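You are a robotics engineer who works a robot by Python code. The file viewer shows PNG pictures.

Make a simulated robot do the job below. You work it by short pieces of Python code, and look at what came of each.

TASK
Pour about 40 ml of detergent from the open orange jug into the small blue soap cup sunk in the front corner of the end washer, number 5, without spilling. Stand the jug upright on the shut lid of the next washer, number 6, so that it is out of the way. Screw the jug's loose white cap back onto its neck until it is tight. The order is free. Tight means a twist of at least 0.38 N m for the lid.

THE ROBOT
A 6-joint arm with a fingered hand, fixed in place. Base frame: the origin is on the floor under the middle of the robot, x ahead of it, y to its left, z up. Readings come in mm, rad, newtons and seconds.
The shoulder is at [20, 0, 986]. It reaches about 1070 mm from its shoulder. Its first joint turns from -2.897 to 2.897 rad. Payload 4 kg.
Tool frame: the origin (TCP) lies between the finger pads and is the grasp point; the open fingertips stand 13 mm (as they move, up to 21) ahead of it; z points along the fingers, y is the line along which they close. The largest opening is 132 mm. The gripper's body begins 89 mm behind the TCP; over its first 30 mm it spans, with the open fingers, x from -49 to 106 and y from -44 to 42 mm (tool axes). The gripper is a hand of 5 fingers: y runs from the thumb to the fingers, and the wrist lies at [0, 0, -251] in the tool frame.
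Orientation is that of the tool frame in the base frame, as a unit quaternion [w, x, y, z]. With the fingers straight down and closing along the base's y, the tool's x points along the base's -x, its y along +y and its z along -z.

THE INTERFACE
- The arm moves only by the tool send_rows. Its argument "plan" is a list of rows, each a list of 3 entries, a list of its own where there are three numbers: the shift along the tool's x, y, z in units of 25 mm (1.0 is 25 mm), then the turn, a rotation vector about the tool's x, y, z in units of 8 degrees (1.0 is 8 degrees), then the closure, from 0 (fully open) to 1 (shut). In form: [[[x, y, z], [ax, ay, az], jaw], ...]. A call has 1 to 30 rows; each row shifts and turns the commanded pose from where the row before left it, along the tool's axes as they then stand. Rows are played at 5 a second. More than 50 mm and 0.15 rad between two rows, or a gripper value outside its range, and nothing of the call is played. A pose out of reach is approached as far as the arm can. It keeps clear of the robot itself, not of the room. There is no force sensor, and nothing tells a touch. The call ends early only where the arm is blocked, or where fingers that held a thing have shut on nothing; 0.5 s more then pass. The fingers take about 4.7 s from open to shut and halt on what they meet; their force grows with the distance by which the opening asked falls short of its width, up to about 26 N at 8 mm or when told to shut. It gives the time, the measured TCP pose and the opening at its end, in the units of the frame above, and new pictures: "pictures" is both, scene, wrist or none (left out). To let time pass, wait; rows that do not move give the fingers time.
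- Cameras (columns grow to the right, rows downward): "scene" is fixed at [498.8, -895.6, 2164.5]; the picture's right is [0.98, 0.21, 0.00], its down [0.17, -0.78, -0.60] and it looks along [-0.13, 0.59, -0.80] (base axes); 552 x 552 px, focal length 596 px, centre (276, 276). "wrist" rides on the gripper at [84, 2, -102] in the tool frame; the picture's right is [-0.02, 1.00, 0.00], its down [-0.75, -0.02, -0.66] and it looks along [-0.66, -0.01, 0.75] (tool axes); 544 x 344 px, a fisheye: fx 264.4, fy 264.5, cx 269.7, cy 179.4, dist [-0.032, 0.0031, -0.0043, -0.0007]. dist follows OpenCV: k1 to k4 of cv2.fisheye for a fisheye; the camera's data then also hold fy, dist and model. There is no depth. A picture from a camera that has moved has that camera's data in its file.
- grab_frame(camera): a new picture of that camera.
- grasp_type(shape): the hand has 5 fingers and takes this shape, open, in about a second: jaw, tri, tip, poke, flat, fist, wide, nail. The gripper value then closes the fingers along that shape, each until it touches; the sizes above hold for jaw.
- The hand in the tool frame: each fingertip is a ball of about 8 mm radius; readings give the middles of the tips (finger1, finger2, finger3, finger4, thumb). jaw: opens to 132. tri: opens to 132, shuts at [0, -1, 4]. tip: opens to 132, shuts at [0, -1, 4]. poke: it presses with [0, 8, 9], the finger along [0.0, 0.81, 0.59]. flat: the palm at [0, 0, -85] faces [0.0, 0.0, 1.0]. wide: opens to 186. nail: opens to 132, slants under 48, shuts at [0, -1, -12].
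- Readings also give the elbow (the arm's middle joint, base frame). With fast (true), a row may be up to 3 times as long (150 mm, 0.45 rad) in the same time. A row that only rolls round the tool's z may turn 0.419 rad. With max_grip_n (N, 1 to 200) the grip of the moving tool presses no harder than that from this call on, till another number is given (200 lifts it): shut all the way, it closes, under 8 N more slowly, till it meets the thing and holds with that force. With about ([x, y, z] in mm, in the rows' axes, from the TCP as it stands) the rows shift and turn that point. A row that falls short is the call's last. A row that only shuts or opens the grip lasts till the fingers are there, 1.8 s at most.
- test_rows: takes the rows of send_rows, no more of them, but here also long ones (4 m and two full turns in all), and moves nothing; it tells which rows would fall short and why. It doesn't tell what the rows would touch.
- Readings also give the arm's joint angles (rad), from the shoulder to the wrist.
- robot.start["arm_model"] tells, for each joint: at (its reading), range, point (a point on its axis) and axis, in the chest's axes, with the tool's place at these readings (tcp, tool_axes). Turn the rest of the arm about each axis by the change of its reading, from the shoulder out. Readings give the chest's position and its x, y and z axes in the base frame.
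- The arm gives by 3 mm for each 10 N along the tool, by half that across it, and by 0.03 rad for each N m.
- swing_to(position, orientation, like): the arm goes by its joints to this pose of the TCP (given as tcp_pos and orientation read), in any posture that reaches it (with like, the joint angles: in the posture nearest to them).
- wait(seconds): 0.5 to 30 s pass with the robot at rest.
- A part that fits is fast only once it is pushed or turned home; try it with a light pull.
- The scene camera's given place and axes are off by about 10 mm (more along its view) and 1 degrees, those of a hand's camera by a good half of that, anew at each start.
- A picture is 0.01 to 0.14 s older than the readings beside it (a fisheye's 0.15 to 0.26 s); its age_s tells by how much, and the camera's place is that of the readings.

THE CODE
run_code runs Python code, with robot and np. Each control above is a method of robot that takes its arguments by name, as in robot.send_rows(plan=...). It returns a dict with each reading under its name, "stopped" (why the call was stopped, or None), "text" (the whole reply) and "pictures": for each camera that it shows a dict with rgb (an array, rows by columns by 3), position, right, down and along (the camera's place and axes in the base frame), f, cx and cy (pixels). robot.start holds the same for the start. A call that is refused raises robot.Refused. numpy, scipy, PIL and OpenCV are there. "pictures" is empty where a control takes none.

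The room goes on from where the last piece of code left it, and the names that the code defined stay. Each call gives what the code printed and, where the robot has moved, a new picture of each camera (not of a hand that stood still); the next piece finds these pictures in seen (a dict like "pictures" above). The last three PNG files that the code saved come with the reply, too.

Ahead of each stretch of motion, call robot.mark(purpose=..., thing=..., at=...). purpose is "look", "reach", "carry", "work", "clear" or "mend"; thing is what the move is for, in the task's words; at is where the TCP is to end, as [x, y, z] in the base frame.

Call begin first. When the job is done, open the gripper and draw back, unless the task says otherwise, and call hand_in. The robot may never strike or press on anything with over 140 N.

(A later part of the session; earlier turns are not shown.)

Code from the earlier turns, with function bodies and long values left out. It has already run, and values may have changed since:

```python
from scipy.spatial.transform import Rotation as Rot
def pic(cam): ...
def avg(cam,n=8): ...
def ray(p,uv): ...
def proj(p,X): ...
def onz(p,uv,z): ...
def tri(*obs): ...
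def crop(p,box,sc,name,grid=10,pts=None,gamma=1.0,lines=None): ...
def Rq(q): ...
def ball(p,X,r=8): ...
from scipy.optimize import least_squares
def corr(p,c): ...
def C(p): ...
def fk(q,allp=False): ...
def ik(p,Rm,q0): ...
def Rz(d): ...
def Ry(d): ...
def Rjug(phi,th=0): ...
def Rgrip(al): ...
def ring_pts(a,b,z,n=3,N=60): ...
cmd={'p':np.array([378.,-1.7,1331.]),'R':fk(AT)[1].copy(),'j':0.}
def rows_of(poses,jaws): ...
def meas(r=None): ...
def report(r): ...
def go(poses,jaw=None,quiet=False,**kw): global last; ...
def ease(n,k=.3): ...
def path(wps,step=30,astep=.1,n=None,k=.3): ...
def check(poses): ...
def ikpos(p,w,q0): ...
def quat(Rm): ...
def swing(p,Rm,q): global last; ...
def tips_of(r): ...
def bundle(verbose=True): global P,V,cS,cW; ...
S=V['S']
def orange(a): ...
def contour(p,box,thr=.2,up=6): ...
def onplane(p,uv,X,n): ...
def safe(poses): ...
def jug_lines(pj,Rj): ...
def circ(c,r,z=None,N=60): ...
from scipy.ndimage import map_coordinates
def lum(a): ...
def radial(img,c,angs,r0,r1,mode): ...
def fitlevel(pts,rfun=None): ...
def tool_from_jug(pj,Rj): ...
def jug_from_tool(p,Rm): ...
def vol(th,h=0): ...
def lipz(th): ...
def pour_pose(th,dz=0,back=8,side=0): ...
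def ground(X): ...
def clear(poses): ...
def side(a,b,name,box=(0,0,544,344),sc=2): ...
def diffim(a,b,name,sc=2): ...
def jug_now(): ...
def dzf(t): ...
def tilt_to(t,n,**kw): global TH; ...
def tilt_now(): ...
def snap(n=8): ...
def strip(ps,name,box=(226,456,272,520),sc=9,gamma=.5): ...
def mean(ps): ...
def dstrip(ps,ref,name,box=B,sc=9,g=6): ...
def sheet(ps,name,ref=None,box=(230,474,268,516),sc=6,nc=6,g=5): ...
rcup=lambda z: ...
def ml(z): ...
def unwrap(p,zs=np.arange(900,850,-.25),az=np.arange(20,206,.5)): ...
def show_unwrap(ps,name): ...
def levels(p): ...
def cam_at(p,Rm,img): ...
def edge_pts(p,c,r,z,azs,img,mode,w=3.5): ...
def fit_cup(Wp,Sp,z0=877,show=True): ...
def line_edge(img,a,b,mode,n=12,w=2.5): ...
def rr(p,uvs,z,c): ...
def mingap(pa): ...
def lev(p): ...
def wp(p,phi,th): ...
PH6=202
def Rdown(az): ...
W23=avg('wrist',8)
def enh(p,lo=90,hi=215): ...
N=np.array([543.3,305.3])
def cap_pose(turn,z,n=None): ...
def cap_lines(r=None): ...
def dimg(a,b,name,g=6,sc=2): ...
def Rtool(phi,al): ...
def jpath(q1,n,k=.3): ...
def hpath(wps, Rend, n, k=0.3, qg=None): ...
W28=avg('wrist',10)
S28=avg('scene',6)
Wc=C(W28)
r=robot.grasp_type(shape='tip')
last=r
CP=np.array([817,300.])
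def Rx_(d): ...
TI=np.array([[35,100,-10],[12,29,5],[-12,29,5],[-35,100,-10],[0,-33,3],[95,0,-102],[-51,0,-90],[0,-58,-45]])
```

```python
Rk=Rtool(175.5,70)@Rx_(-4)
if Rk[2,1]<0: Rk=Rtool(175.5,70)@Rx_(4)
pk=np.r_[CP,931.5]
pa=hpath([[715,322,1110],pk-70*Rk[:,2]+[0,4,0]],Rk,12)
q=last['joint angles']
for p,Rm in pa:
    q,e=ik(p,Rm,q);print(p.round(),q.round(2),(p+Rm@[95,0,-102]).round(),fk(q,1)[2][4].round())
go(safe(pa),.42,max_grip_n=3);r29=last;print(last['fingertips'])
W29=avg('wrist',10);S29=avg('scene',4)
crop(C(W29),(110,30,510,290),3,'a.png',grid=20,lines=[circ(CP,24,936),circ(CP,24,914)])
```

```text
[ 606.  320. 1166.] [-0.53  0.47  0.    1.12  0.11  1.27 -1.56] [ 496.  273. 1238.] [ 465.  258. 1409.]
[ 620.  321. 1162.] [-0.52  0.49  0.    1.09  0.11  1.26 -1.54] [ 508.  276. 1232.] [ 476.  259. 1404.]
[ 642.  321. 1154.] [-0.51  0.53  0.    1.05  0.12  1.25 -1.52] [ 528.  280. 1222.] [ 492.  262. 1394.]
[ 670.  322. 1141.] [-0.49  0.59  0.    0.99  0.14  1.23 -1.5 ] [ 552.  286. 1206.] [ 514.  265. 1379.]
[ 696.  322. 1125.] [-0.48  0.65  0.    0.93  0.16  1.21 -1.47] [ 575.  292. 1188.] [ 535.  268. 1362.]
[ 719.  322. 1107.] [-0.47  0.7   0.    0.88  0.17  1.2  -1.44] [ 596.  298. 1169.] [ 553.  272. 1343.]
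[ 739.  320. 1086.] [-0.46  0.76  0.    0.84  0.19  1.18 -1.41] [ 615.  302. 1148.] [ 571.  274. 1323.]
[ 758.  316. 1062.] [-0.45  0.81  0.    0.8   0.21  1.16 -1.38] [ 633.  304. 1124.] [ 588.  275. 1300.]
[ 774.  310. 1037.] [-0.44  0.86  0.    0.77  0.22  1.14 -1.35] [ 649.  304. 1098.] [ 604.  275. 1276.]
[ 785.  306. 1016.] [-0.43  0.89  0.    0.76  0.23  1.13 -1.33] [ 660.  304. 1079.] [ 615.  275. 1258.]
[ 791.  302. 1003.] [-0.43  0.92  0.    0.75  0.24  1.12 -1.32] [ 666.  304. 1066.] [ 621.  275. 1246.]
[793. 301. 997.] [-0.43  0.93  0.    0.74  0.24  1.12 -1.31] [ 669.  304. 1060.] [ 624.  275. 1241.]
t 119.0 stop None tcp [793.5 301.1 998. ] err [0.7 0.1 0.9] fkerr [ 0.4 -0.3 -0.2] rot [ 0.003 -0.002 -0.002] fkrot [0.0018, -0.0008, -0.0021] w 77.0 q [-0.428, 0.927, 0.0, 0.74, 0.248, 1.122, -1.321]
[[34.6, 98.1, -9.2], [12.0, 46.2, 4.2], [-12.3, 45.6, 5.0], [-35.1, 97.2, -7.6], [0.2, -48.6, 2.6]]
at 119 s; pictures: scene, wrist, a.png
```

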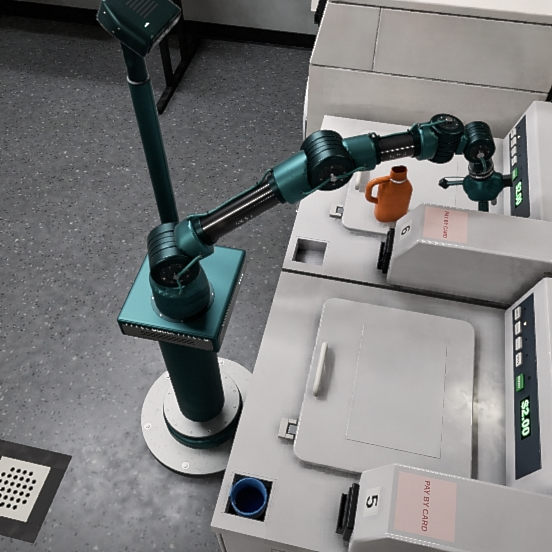

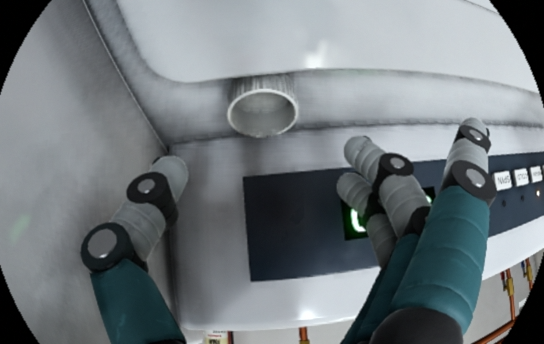

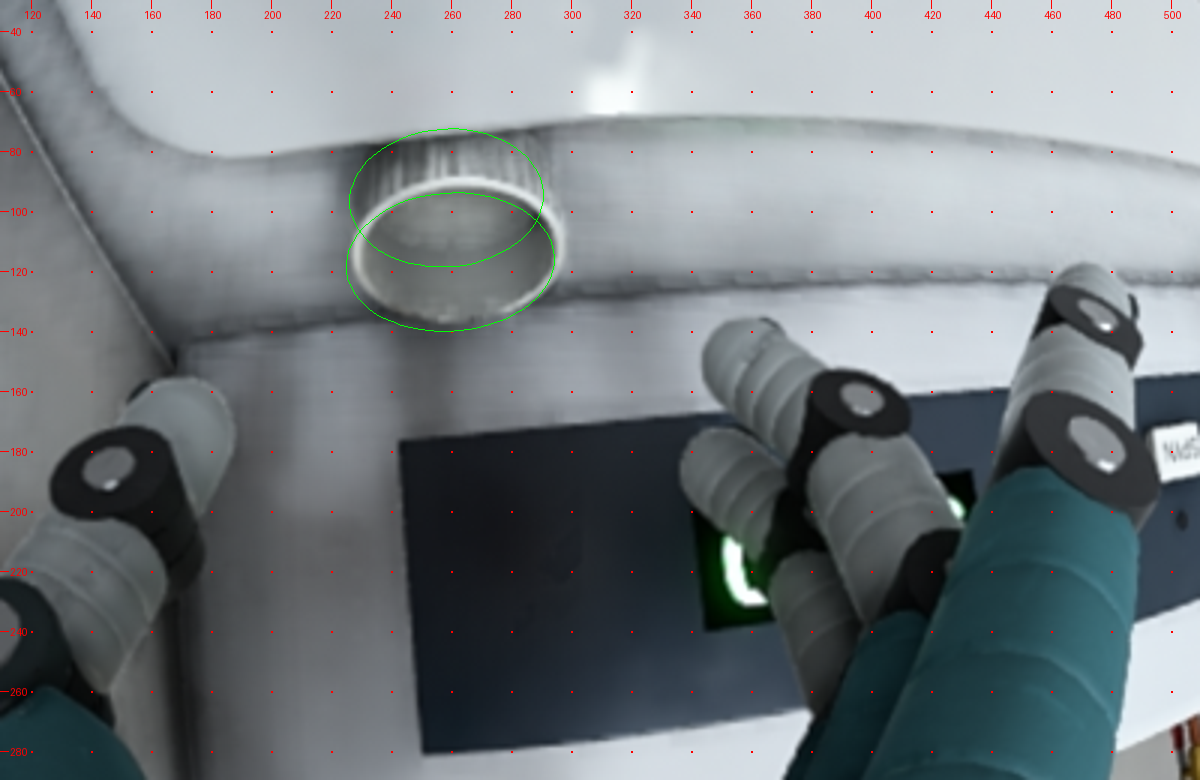

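```python
Wc=C(W29);Yw=lum(W29['rgb'])
def fitcirc(p,uvs,z,x0):
    X=np.array([onz(p,uv,z) for uv in uvs]);o=least_squares(lambda x:np.hypot(X[:,0]-x[0],X[:,1]-x[1])-x[2],x0,loss='soft_l1',f_scale=.3);return o.x.round(2),o.fun.std().round(2)
e=edge_pts(Wc,np.array([813.3,301.7]),23.5,936,list(range(30,335,8)),Yw,'max',3)
for z in (934,936,938,940): print(z,*fitcirc(Wc,e,z,[815,300,23]))
print(tri((Wc,proj(Wc,np.r_[fitcirc(Wc,e,936,[815,300,23])[0][:2],936])[0]),(C(W28),(204.3,122.4))))
print('lid edge',[onz(Wc,uv,934).round(1) for uv in [(200,81.5),(340,68.5),(420,71),(480,79)]])
print('console foot',[onz(Wc,uv,914).round(1) for uv in [(200,140),(330,128),(430,124),(500,124)]])
CP=fitcirc(Wc,e,937,[815,300,23])[0][:2]
for al,phi,ln in ((70,175.5,4),(70,173,4),(70,172,4)):
    Rm=Rtool(phi,al)@Rx_(-ln)
    if Rm[2,1]<0: Rm=Rtool(phi,al)@Rx_(ln)
    p=np.r_[CP,931.5]-Rm@[0,.5,4]*[1,1,0];print(al,phi,ln,p,(p+TI@Rm.T)[:5].round(1).tolist())
crop(Wc,(215,65,310,145),12,'a.png',lines=[circ(CP,24,937),circ(CP,24,914)])
```

```text
934 [815.12 302.35  23.44] 0.53
936 [812.93 302.43  23.06] 0.52
938 [810.75 302.52  22.68] 0.51
940 [808.57 302.61  22.3 ] 0.5
(array([824.082, 301.754, 928.185]), [1.8, 1.8])
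lid edge [array([778.2, 267.7, 934. ]), array([778., 352., 934.]), array([777.9, 409.8, 934. ]), array([778.3, 472.7, 934. ])]
console foot [array([860.2, 242.9, 914. ]), array([861.1, 359.1, 914. ]), array([861. , 466.8, 914. ]), array([859.2, 587.1, 914. ])]
70 175.5 4 [810.43  301.811 931.5  ] [[779.6, 403.6, 935.5], [802.5, 331.8, 924.6], [825.0, 330.0, 932.8], [845.2, 398.4, 959.4], [809.7, 269.1, 926.5]]
70 173 4 [810.402 301.873 931.5  ] [[784.1, 404.9, 935.5], [803.8, 332.2, 924.6], [826.2, 329.4, 932.8], [849.4, 396.9, 959.4], [808.2, 269.2, 926.5]]
70 172 4 [810.392 301.898 931.5  ] [[785.9, 405.4, 935.5], [804.3, 332.3, 924.6], [826.6, 329.2, 932.8], [851.0, 396.2, 959.4], [807.6, 269.3, 926.5]]
at 119 s; pictures: a.png
```

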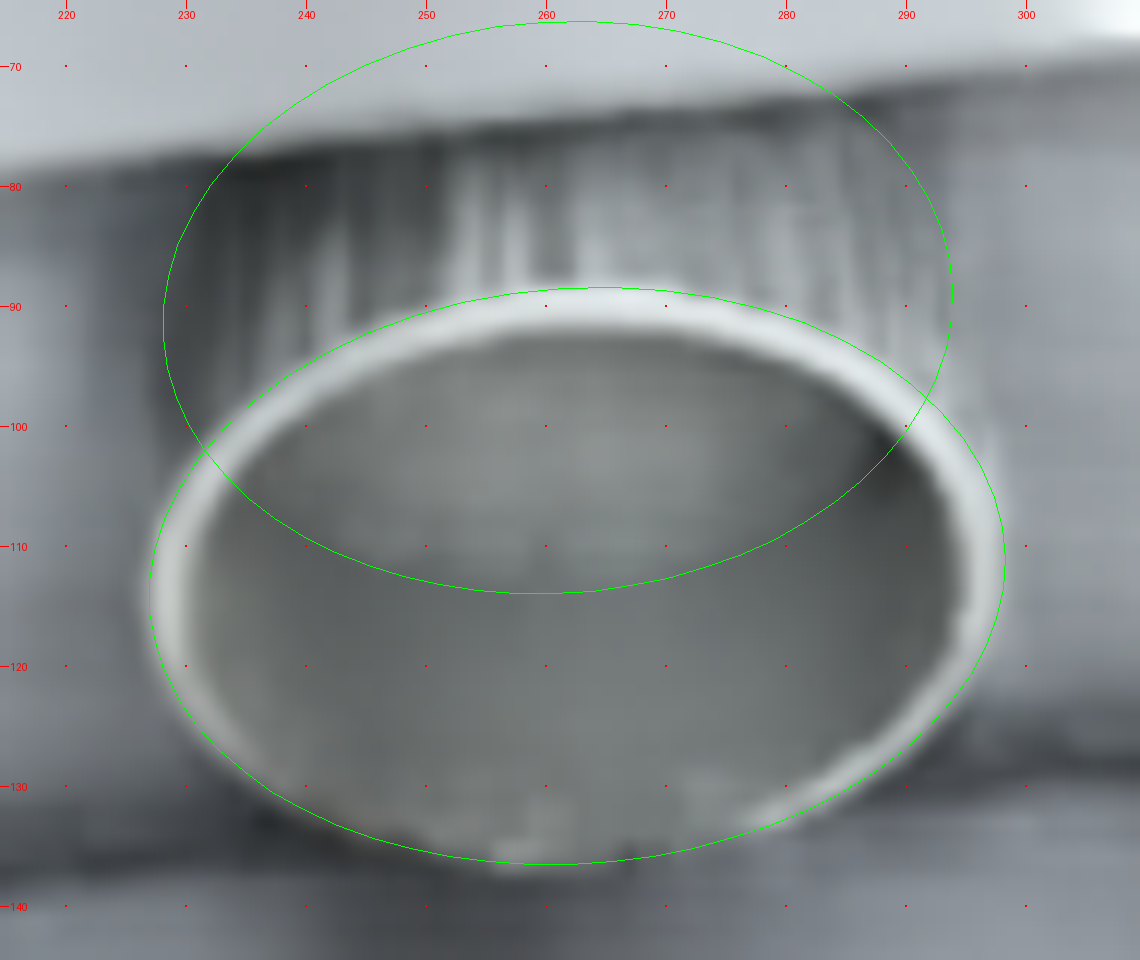

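```python
CP=np.array([812.6,302.4])
Rk=Rtool(171.5,70)@Rx_(-4)
if Rk[2,1]<0: Rk=Rtool(171.5,70)@Rx_(4)
pk=np.r_[CP,931.5]-Rk@[0,.5,4]*[1,1,0]
go(safe(path([(pk+[0,0,6],Rk)],n=6)),.5);r30=last;print(last['fingertips'],tips_of(last))
W30=avg('wrist',10);Wc=C(W30)
e=edge_pts(Wc,CP,23,936.3,list(range(30,335,8)),lum(W30['rgb']),'max',3)
for z in (932,934,936,938,940): print(z,*fitcirc(Wc,e,z,[815,300,23]))
crop(Wc,(150,80,510,250),4,'a.png',grid=20,lines=[circ(CP,24,936.3),circ(CP,24,914)])
```

```text
t 120.5 stop None tcp [811.  301.3 938.7] err [-0.1 -0.5  1.2] fkerr [-0.2 -0.   0.6] rot [ 0.003 -0.005  0.002] fkrot [0.0005, -0.0033, -0.0009] w 65.4 q [-0.429, 1.011, 0.0, 0.728, 0.265, 1.052, -1.26]
[[35.0, 98.0, -7.6], [11.6, 39.3, 5.2], [-11.1, 40.8, 5.0], [-34.9, 101.6, -11.6], [-0.5, -42.6, 2.8]] [[788.242 403.12  939.9  ]
 [807.035 341.914 932.306]
 [828.208 340.206 940.454]
 [852.118 396.801 968.094]
 [807.069 259.099 933.551]]
932 [823.41 301.37  25.24] 1.01
934 [819.87 301.8   24.51] 0.98
936 [816.33 302.24  23.78] 0.95
938 [812.79 302.67  23.05] 0.93
940 [809.24 303.1   22.32] 0.9
at 121 s; pictures: scene, wrist, a.png
```

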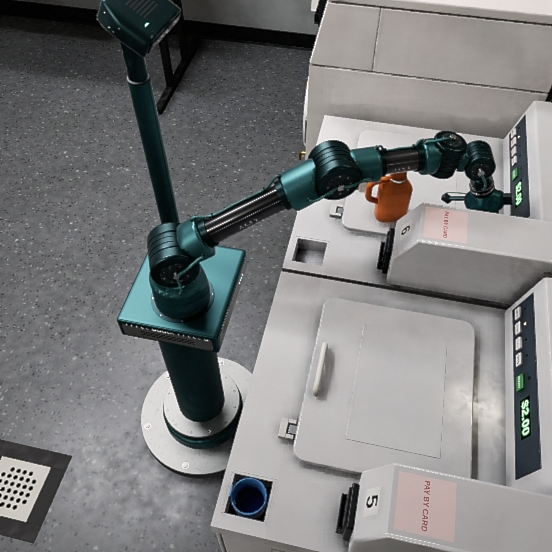

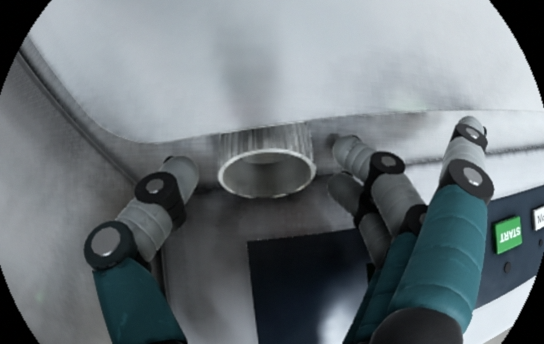

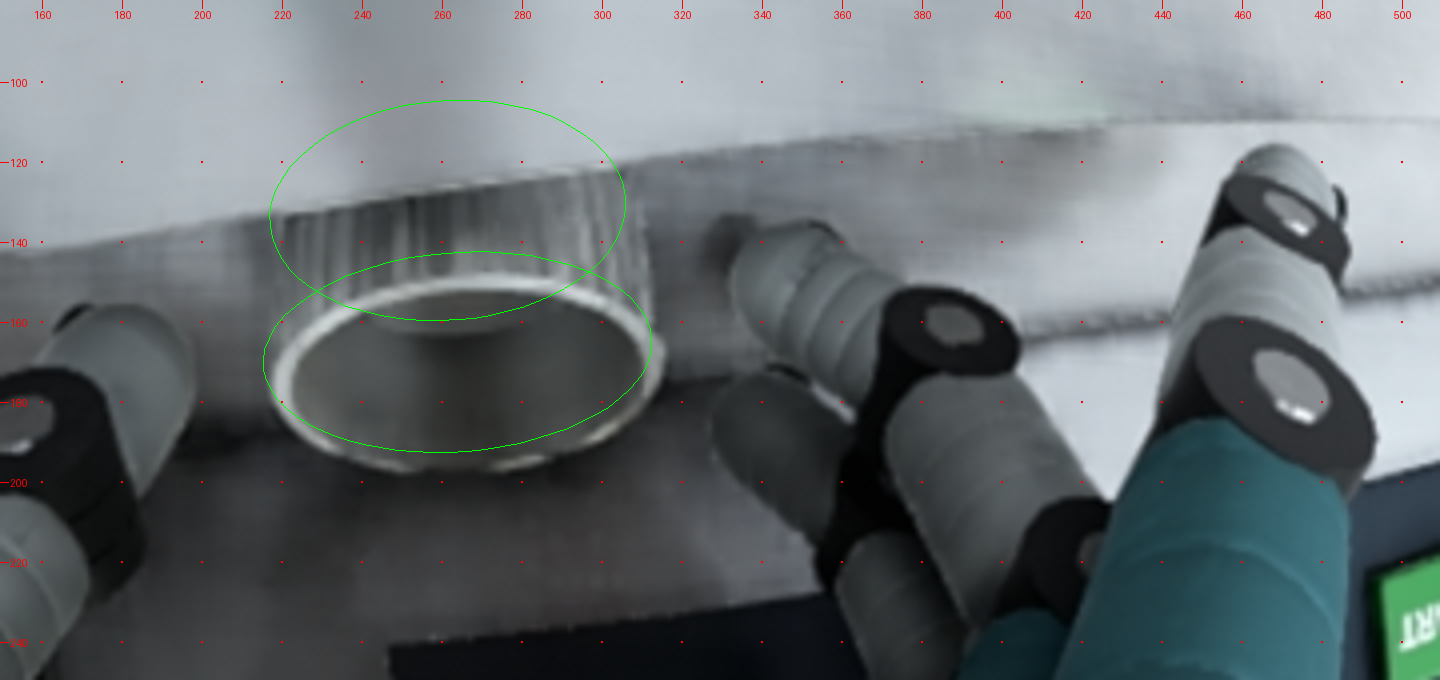

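```python
def fkcam(Wp,r):
    pf,Rf=fk(np.array(r['joint angles']));pm_,Rm_=meas(r)
    return cam_at((pf-[0,0,.6]+pm_)/2,Rot.from_matrix([Rf,Rm_]).mean().as_matrix(),Wp)
A,Bc=fkcam(W29,r29),fkcam(W30,r30)
eA=edge_pts(A,np.array([812.,302.4]),23,937,list(range(40,320,8)),lum(W29['rgb']),'max',2.5)
eB=edge_pts(Bc,np.array([813.,303.4]),23,939,list(range(30,330,8)),lum(W30['rgb']),'max',3.5)
for nm,ps in (('A',[(A,eA)]),('B',[(Bc,eB)])):
    for z in (934,936,938,940): print(nm,z,*fitcirc(*ps[0],z,[815,300,23]))
o=least_squares(lambda x:np.r_[rr(A,eA,x[2],x[:2])-x[3],rr(Bc,eB,x[2],x[:2])-x[3]],[813,303,938,23],loss='soft_l1',f_scale=.3);print(o.x,o.fun.std())
for z in (934,936,938,940): print(z,np.linalg.norm(onz(Bc,(217.5,177),z)-onz(Bc,(315.5,168),z)),np.linalg.norm(onz(A,(226.7,114),z)-onz(A,(298,111),z)))
x=o.x
crop(Bc,(205,115,330,205),10,'a.png',lines=[circ(x,24,x[2]),circ(x,22,x[2]-20.5)])
```

```text
A 934 [817.83 301.64  23.88] 1.0
A 936 [815.67 301.72  23.49] 0.98
A 938 [813.51 301.8   23.11] 0.97
A 940 [811.36 301.87  22.73] 0.95
B 934 [820.03 301.35  24.2 ] 0.24
B 936 [816.4  301.77  23.46] 0.24
B 938 [812.78 302.19  22.73] 0.23
B 940 [809.16 302.6   21.99] 0.22
[814.702 301.895 936.929  23.187] 0.7174736606948957
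934 49.86428486355672 49.33872155456304
936 48.342273223856274 48.548239617453675
938 46.820261584155894 47.75775768034424
940 45.29824994445544 46.96727574323487
at 121 s; pictures: a.png
```

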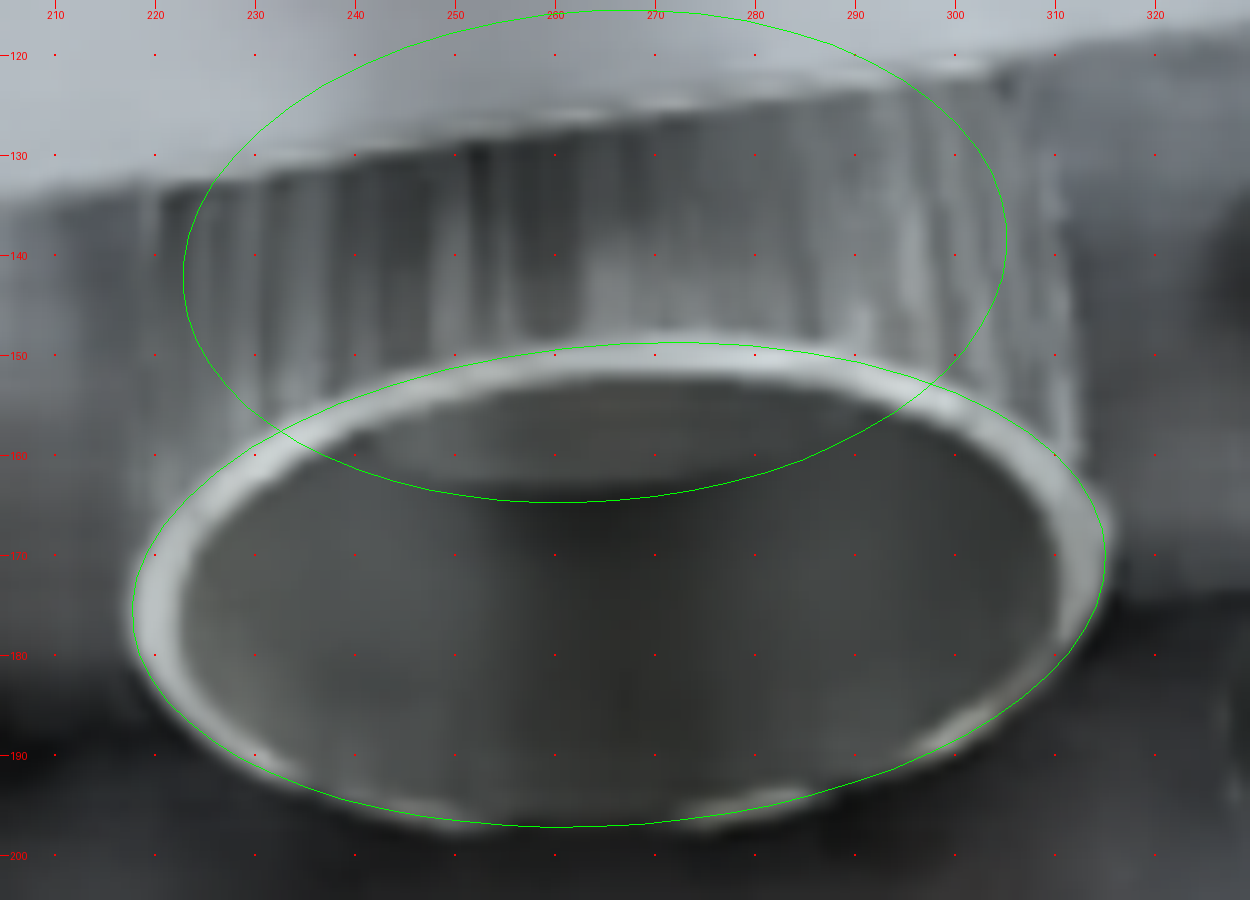

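```python
CP=np.array([815,301.9])
Rk=Rtool(172.5,70)@Rx_(-3.5)
if Rk[2,1]<0: Rk=Rtool(172.5,70)@Rx_(3.5)
pk=np.r_[CP,931]-Rk@[0,.5,4]*[1,1,0]
pa=path([(pk,Rk)],n=3)
go(pa+[pa[-1]]*2,[.52,.55,.58,1,1],max_grip_n=3);r31=last;print(last['fingertips'],tips_of(last))
W31=avg('wrist',10);Bc=fkcam(W31,r31)
crop(Bc,(150,80,510,250),4,'a.png',grid=20,lines=[circ(CP,24,936.8),circ(CP,22,916)])
```

```text
t 123.2 stop None tcp [814.7 300.3 933.1] err [ 1.1 -1.   2.1] fkerr [ 0.8 -0.3  1.9] rot [-0.005 -0.002  0.013] fkrot [-0.002, -0.0032, 0.0128] w 42.3 q [-0.426, 1.026, 0.0, 0.71, 0.264, 1.056, -1.265]
[[35.0, 98.0, -7.6], [12.5, 28.3, 5.8], [-11.9, 27.0, 5.5], [-34.8, 93.5, -4.5], [-0.2, -32.1, 3.2]] [[791.267 401.962 934.7  ]
 [808.495 330.144 925.25 ]
 [830.917 325.546 933.81 ]
 [856.694 388.116 955.426]
 [812.152 268.54  928.048]]
at 123 s; pictures: scene, wrist, a.png
```

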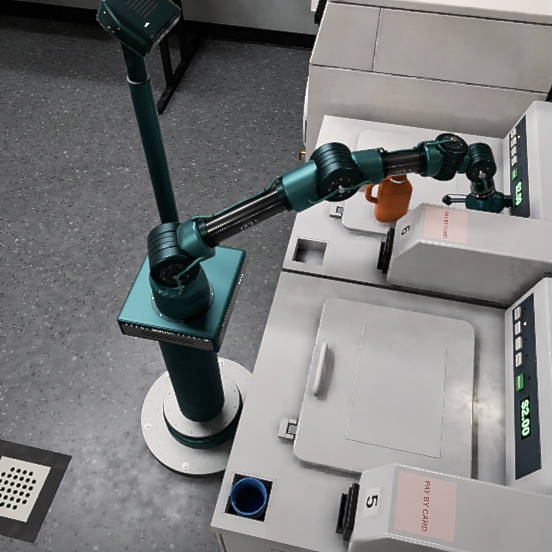

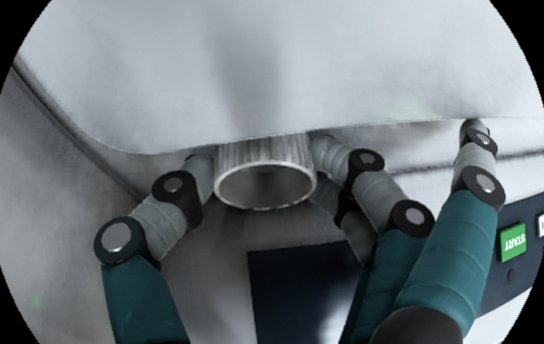

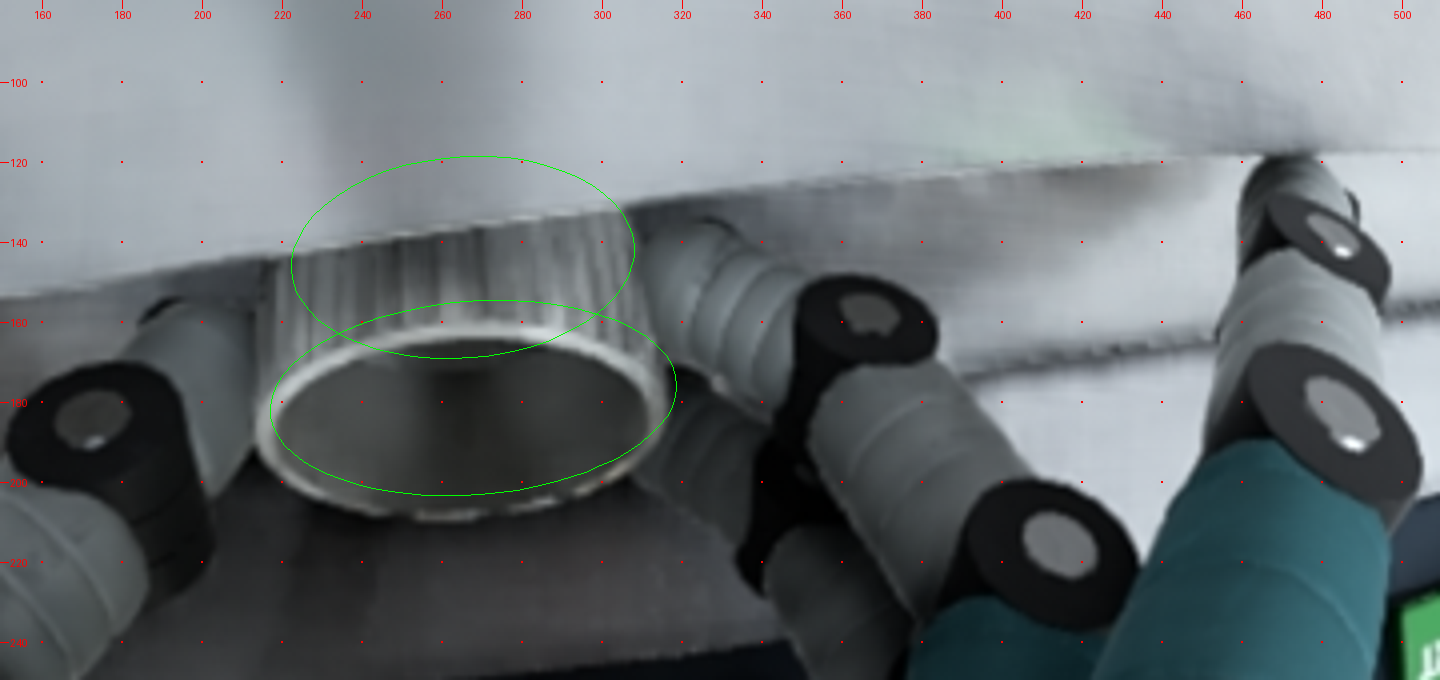

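```python
def toolcam(Wp): return cam_at(np.zeros(3),np.eye(3),Wp)
def circ3(c,n,r,N=60):
    n=np.array(n)/np.linalg.norm(n);a=np.cross([0,1,0],n);a/=np.linalg.norm(a);b=np.cross(n,a);t=np.linspace(0,2*np.pi,N);return c+r*(np.outer(np.cos(t),a)+np.outer(np.sin(t),b))
def fit_rim(Wp,c,n,r=23.1,mode='max',skip=lambda i:False):
    p=toolcam(Wp);img=lum(Wp['rgb']);c=np.array(c,float);n=np.array(n,float)
    for w in (6,3,2):
        U=proj(p,circ3(c,n,r,61))[:-1];pts=[];tt=np.arange(-w,w,.1)
        for i,u in enumerate(U):
            if skip(i): continue
            tg=U[(i+1)%60]-U[i-1];tg/=np.linalg.norm(tg);nn=np.array([tg[1],-tg[0]])
            pr=map_coordinates(img,[u[1]+tt*nn[1],u[0]+tt*nn[0]],order=1);pr=np.convolve(np.pad(pr,7,'edge'),np.hanning(15),'valid')
            pts.append(u+tt[np.argmax(pr if mode=='max' else abs(np.gradient(pr)))]*nn)
        def f(x):
            m=x[3:]/np.linalg.norm(x[3:]);return np.r_[[np.linalg.norm(onplane(p,uv,x[:3],m)-x[:3])-r for uv in pts],np.linalg.norm(x[3:])-1]
        o=least_squares(f,np.r_[c,n],loss='cauchy',f_scale=.4);c=o.x[:3];n=o.x[3:]/np.linalg.norm(o.x[3:])
    return c,n,np.median(abs(o.fun))
pt,Rt=meas()
c0,n0,e0=fit_rim(W31,Rt.T@(np.r_[CP,939]-pt)+[0,-1.3,0],Rt.T@[0,0,1]);print(c0,n0,e0,Rt@n0,pt+Rt@c0)
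go(path([(pk+[0,0,12],Rk),(pk+[-5,0,32],Rk)],n=3));r32=last;print(last['fingertips'])
W32=avg('wrist',6)
pt,Rt=meas();c1,n1,e1=fit_rim(W32,c0,n0);print(c1,n1,e1,Rt@n1)
crop(toolcam(W32),(170,100,380,240),6,'a.png',lines=[circ3(c1,n1,23.1),circ3(c1-23*n1,n1,24)])
```

```text
[-3.334  0.118 -5.804] [-0.332  0.058 -0.941] 0.12149026589703382 [-0.013 -0.006  1.   ] [815.791 299.848 939.689]
t 124.3 stop None tcp [810.5 301.1 963.5] err [ 1.9 -0.2  0.5] fkerr [ 0.4 -0.   0.5] rot [ 0.001 -0.004 -0.   ] fkrot [0.0009, -0.0026, 0.0014] w 42.3 q [-0.435, 1.007, 0.0, 0.665, 0.311, 1.119, -1.318]
[[35.3, 93.3, -5.7], [12.5, 28.3, 5.8], [-11.9, 27.0, 5.5], [-34.8, 90.8, -4.3], [-0.2, -32.1, 3.2]]
[-3.299  0.087 -5.681] [-0.32   0.06  -0.946] 0.20402903244513837 [-0.027  0.007  1.   ]
at 124 s; pictures: scene, wrist, a.png
```

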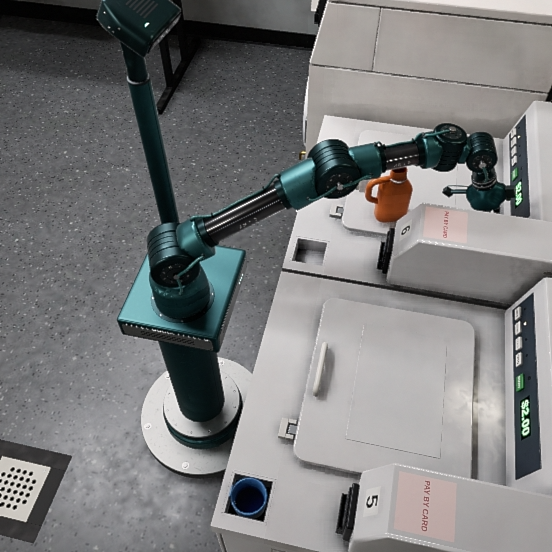

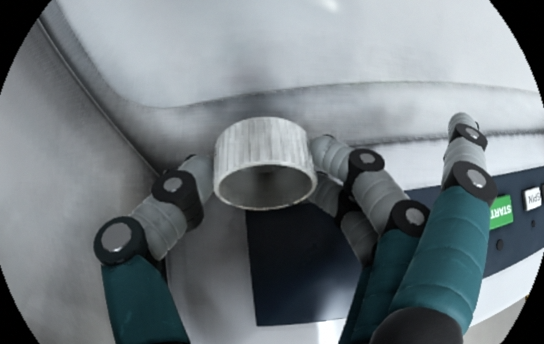

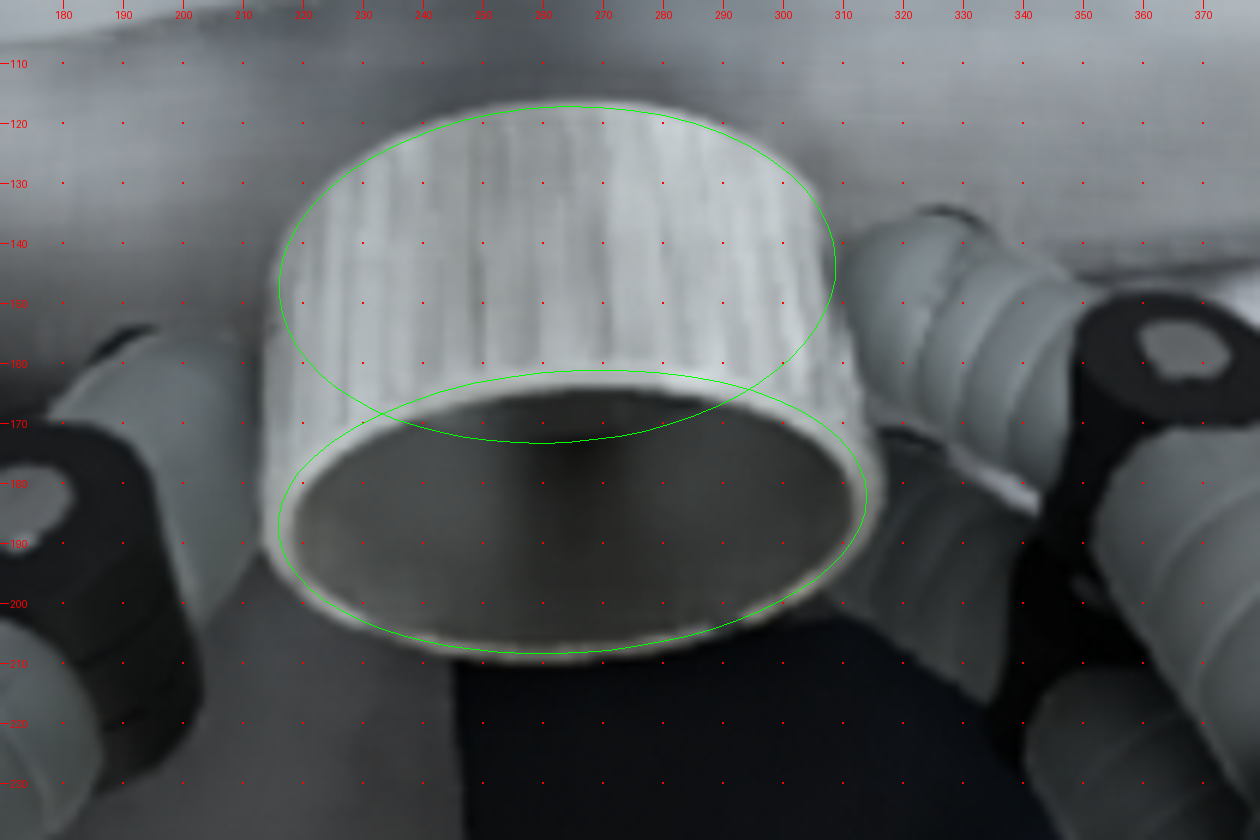

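```python
def level_R(R0,n,up=np.array([0,0,1.])):
    v=R0@n;ax=np.cross(v,up);return Rot.from_rotvec(ax/np.linalg.norm(ax)*np.arccos(np.clip(v@up,-1,1))).as_matrix()@R0
nm_=(n0+n1)/np.linalg.norm(n0+n1);cb=c1-23*nm_
Rn=level_R(Rtool(198,70),nm_)
pn=np.r_[N,1105]-Rn@cb
pa=hpath([[770,310,1060],[680,310,1135],[590,306,1143],pn+[0,0,8]],Rn,15)
q=last['joint angles']
for p,Rm in pa:
    q,e=ik(p,Rm,q);print(p.round(),q.round(2),(p+Rm@[106,0,-89]).round(),(p+Rm@cb).round())
    cm=p+Rm@[106,0,-89];assert cm[2]>1120 or cm[0]>600
robot.mark(purpose='mend',thing='white cap, to be turned over on the mouth of the jug',at=pn.round().tolist())
go(safe(pa));r33=last;print(last['fingertips'])
W33=avg('wrist',6);S33=avg('scene',8)
pt,Rt=meas();c2_,n2,e2=fit_rim(W33,c1,n1);print(c2_,n2,e2,Rt@n2,pt+Rt@(c2_-23*n2))
cl=[circ3(c2_,n2,24)@Rt.T+pt,circ3(c2_-23*n2,n2,24)@Rt.T+pt]
crop(fkcam(W33,r33),(190,60,340,225),6,'a.png',lines=cl+jug_lines(np.r_[N,928],Rjug(PH6))[3:5])
crop(C(S33),(365,135,430,195),16,'b.png',gamma=.7,grid=5,lines=cl+jug_lines(np.r_[N,928],Rjug(PH6))[3:5])
```

```text
[808. 302. 969.] [-0.43  1.    0.    0.67  0.3   1.12 -1.32] [ 678.  313. 1015.] [809. 302. 952.]
[805. 303. 981.] [-0.44  0.97  0.    0.69  0.29  1.11 -1.32] [ 674.  313. 1027.] [806. 303. 965.]
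[ 799.  306. 1001.] [-0.44  0.94  0.    0.72  0.28  1.11 -1.32] [ 668.  312. 1044.] [801. 305. 984.]
[ 789.  308. 1026.] [-0.44  0.88  0.    0.76  0.26  1.1  -1.32] [ 657.  311. 1067.] [ 791.  308. 1010.]
[ 774.  310. 1054.] [-0.45  0.82  0.    0.82  0.23  1.09 -1.33] [ 641.  308. 1093.] [ 776.  310. 1037.]
[ 755.  310. 1081.] [-0.45  0.74  0.    0.9   0.21  1.08 -1.33] [ 622.  303. 1118.] [ 758.  310. 1064.]
[ 730.  310. 1107.] [-0.46  0.66  0.    0.98  0.18  1.06 -1.34] [ 597.  298. 1144.] [ 732.  310. 1091.]
[ 701.  310. 1128.] [-0.47  0.58  0.    1.07  0.16  1.05 -1.34] [ 568.  293. 1164.] [ 704.  310. 1111.]
[ 671.  310. 1136.] [-0.48  0.51  0.    1.16  0.13  1.04 -1.35] [ 540.  287. 1174.] [ 674.  310. 1120.]
[ 638.  308. 1141.] [-0.5   0.44  0.    1.26  0.11  1.03 -1.35] [ 508.  281. 1181.] [ 640.  309. 1124.]
[ 604.  306. 1143.] [-0.51  0.38  0.    1.36  0.08  1.02 -1.36] [ 476.  274. 1185.] [ 606.  307. 1126.]
[ 577.  306. 1142.] [-0.52  0.33  0.    1.43  0.06  1.01 -1.36] [ 452.  269. 1186.] [ 579.  306. 1125.]
[ 559.  305. 1136.] [-0.53  0.3   0.    1.48  0.05  1.   -1.36] [ 435.  265. 1183.] [ 560.  306. 1120.]
[ 547.  305. 1132.] [-0.54  0.29  0.    1.51  0.04  1.   -1.36] [ 424.  263. 1180.] [ 548.  305. 1115.]
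[ 542.  305. 1130.] [-0.54  0.28  0.    1.53  0.04  1.   -1.37] [ 420.  263. 1179.] [ 543.  305. 1113.]
t 127.6 stop None tcp [ 541.9  305.9 1129.1] err [-0.1  0.7 -0.5] fkerr [0.2 1.1 0.3] rot [ 0.    -0.005  0.002] fkrot [0.0008, -0.0034, 0.0016] w 42.3 q [-0.545, 0.281, 0.0, 1.527, 0.04, 0.993, -1.365]
[[35.3, 93.3, -5.7], [12.5, 28.3, 5.8], [-11.9, 27.0, 5.5], [-34.8, 90.8, -4.3], [-0.2, -32.1, 3.2]]
[-3.392  0.012 -5.577] [-0.303  0.057 -0.951] 0.2708119698997251 [-0.026 -0.011  1.   ] [ 543.913  306.227 1112.484]
at 128 s; pictures: scene, wrist, a.png, b.png
```

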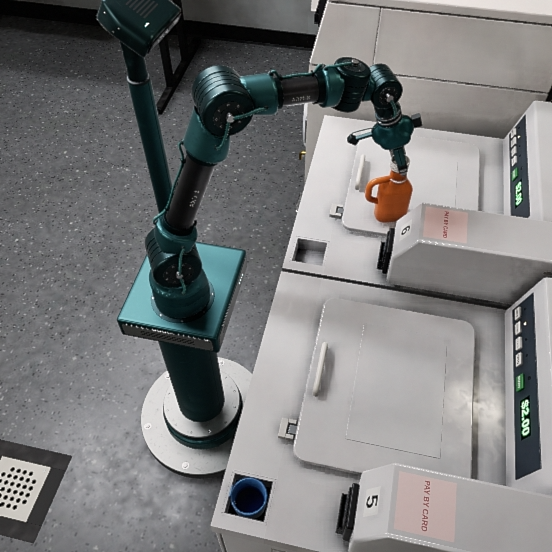

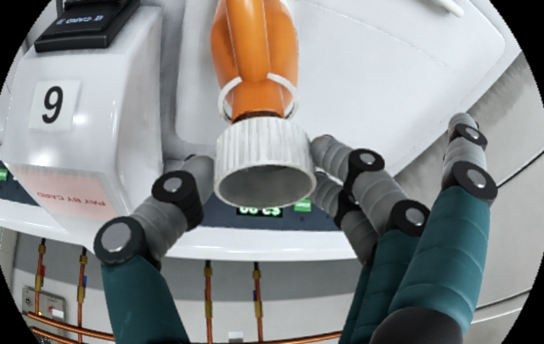

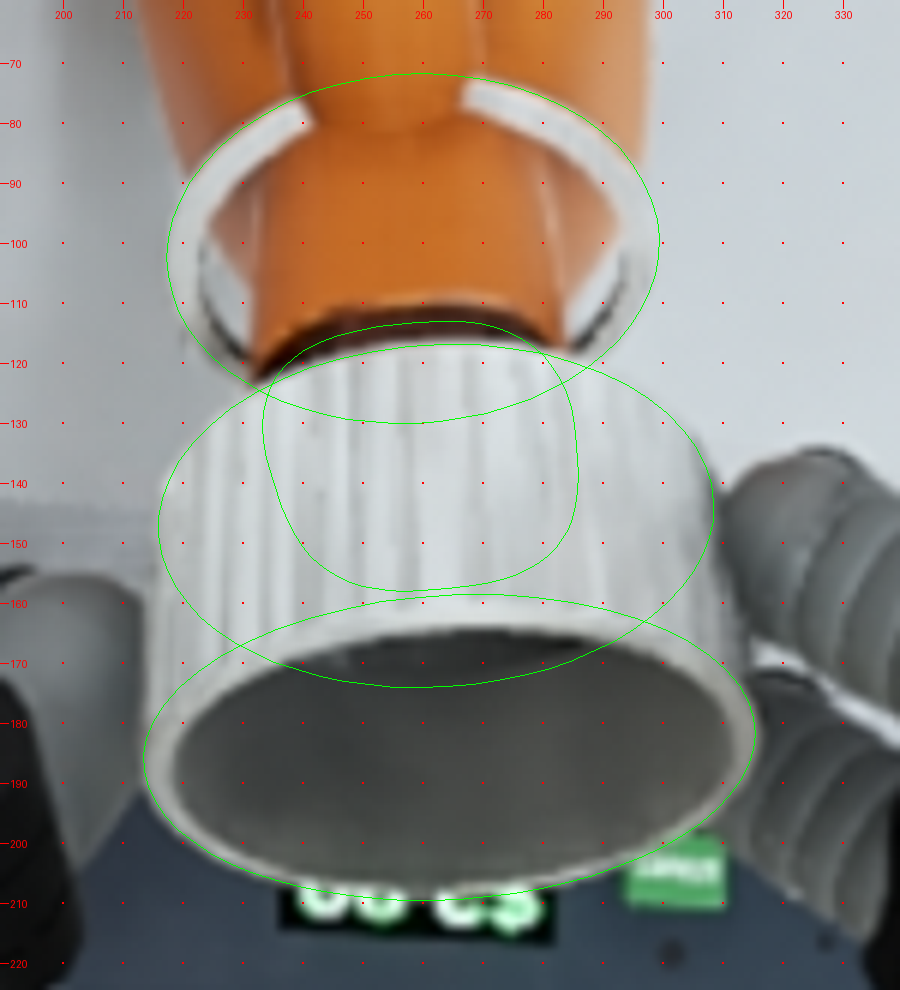

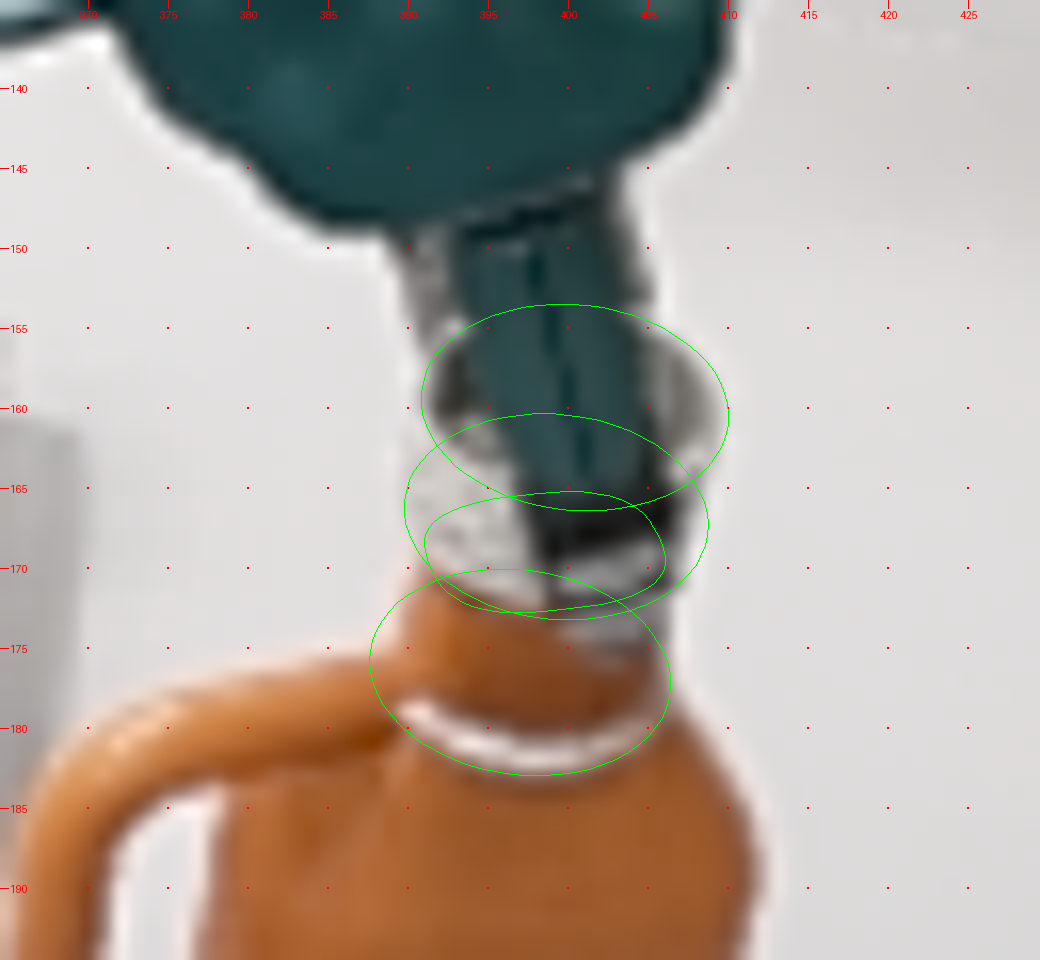

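```python
pn2=pn+[-.2,-.9,-2.5]
go(path([(pn2,Rn)],n=4));r34=last;print(last['fingertips'])
W34=avg('wrist',6)
pt,Rt=meas();c3,n3,e3=fit_rim(W34,c2_,n2);print(c3,n3,e3,Rt@n3,pt+Rt@(c3-23*n3))
crop(fkcam(W34,r34),(190,60,340,225),6,'a.png',lines=jug_lines(np.r_[N,928],Rjug(PH6))[3:5])
diffim(W33,W34,'b.png')
```

```text
t 128.8 stop None tcp [ 542.8  305.3 1121.7] err [1.  1.  2.6] fkerr [ 0.6 -0.2  1.9] rot [ 0.002 -0.004  0.002] fkrot [0.001, -0.0045, 0.0043] w 42.4 q [-0.541, 0.281, 0.0, 1.552, 0.037, 0.967, -1.363]
[[35.3, 93.3, -5.7], [12.5, 28.3, 5.8], [-11.9, 27.0, 5.5], [-34.8, 90.8, -4.3], [-0.2, -32.1, 3.2]]
[-3.444  0.167 -6.436] [-0.306  0.062 -0.95 ] 0.23840796124088115 [-0.025 -0.004  1.   ] [ 544.531  305.489 1105.918]
at 129 s; pictures: scene, wrist, a.png, b.png
```

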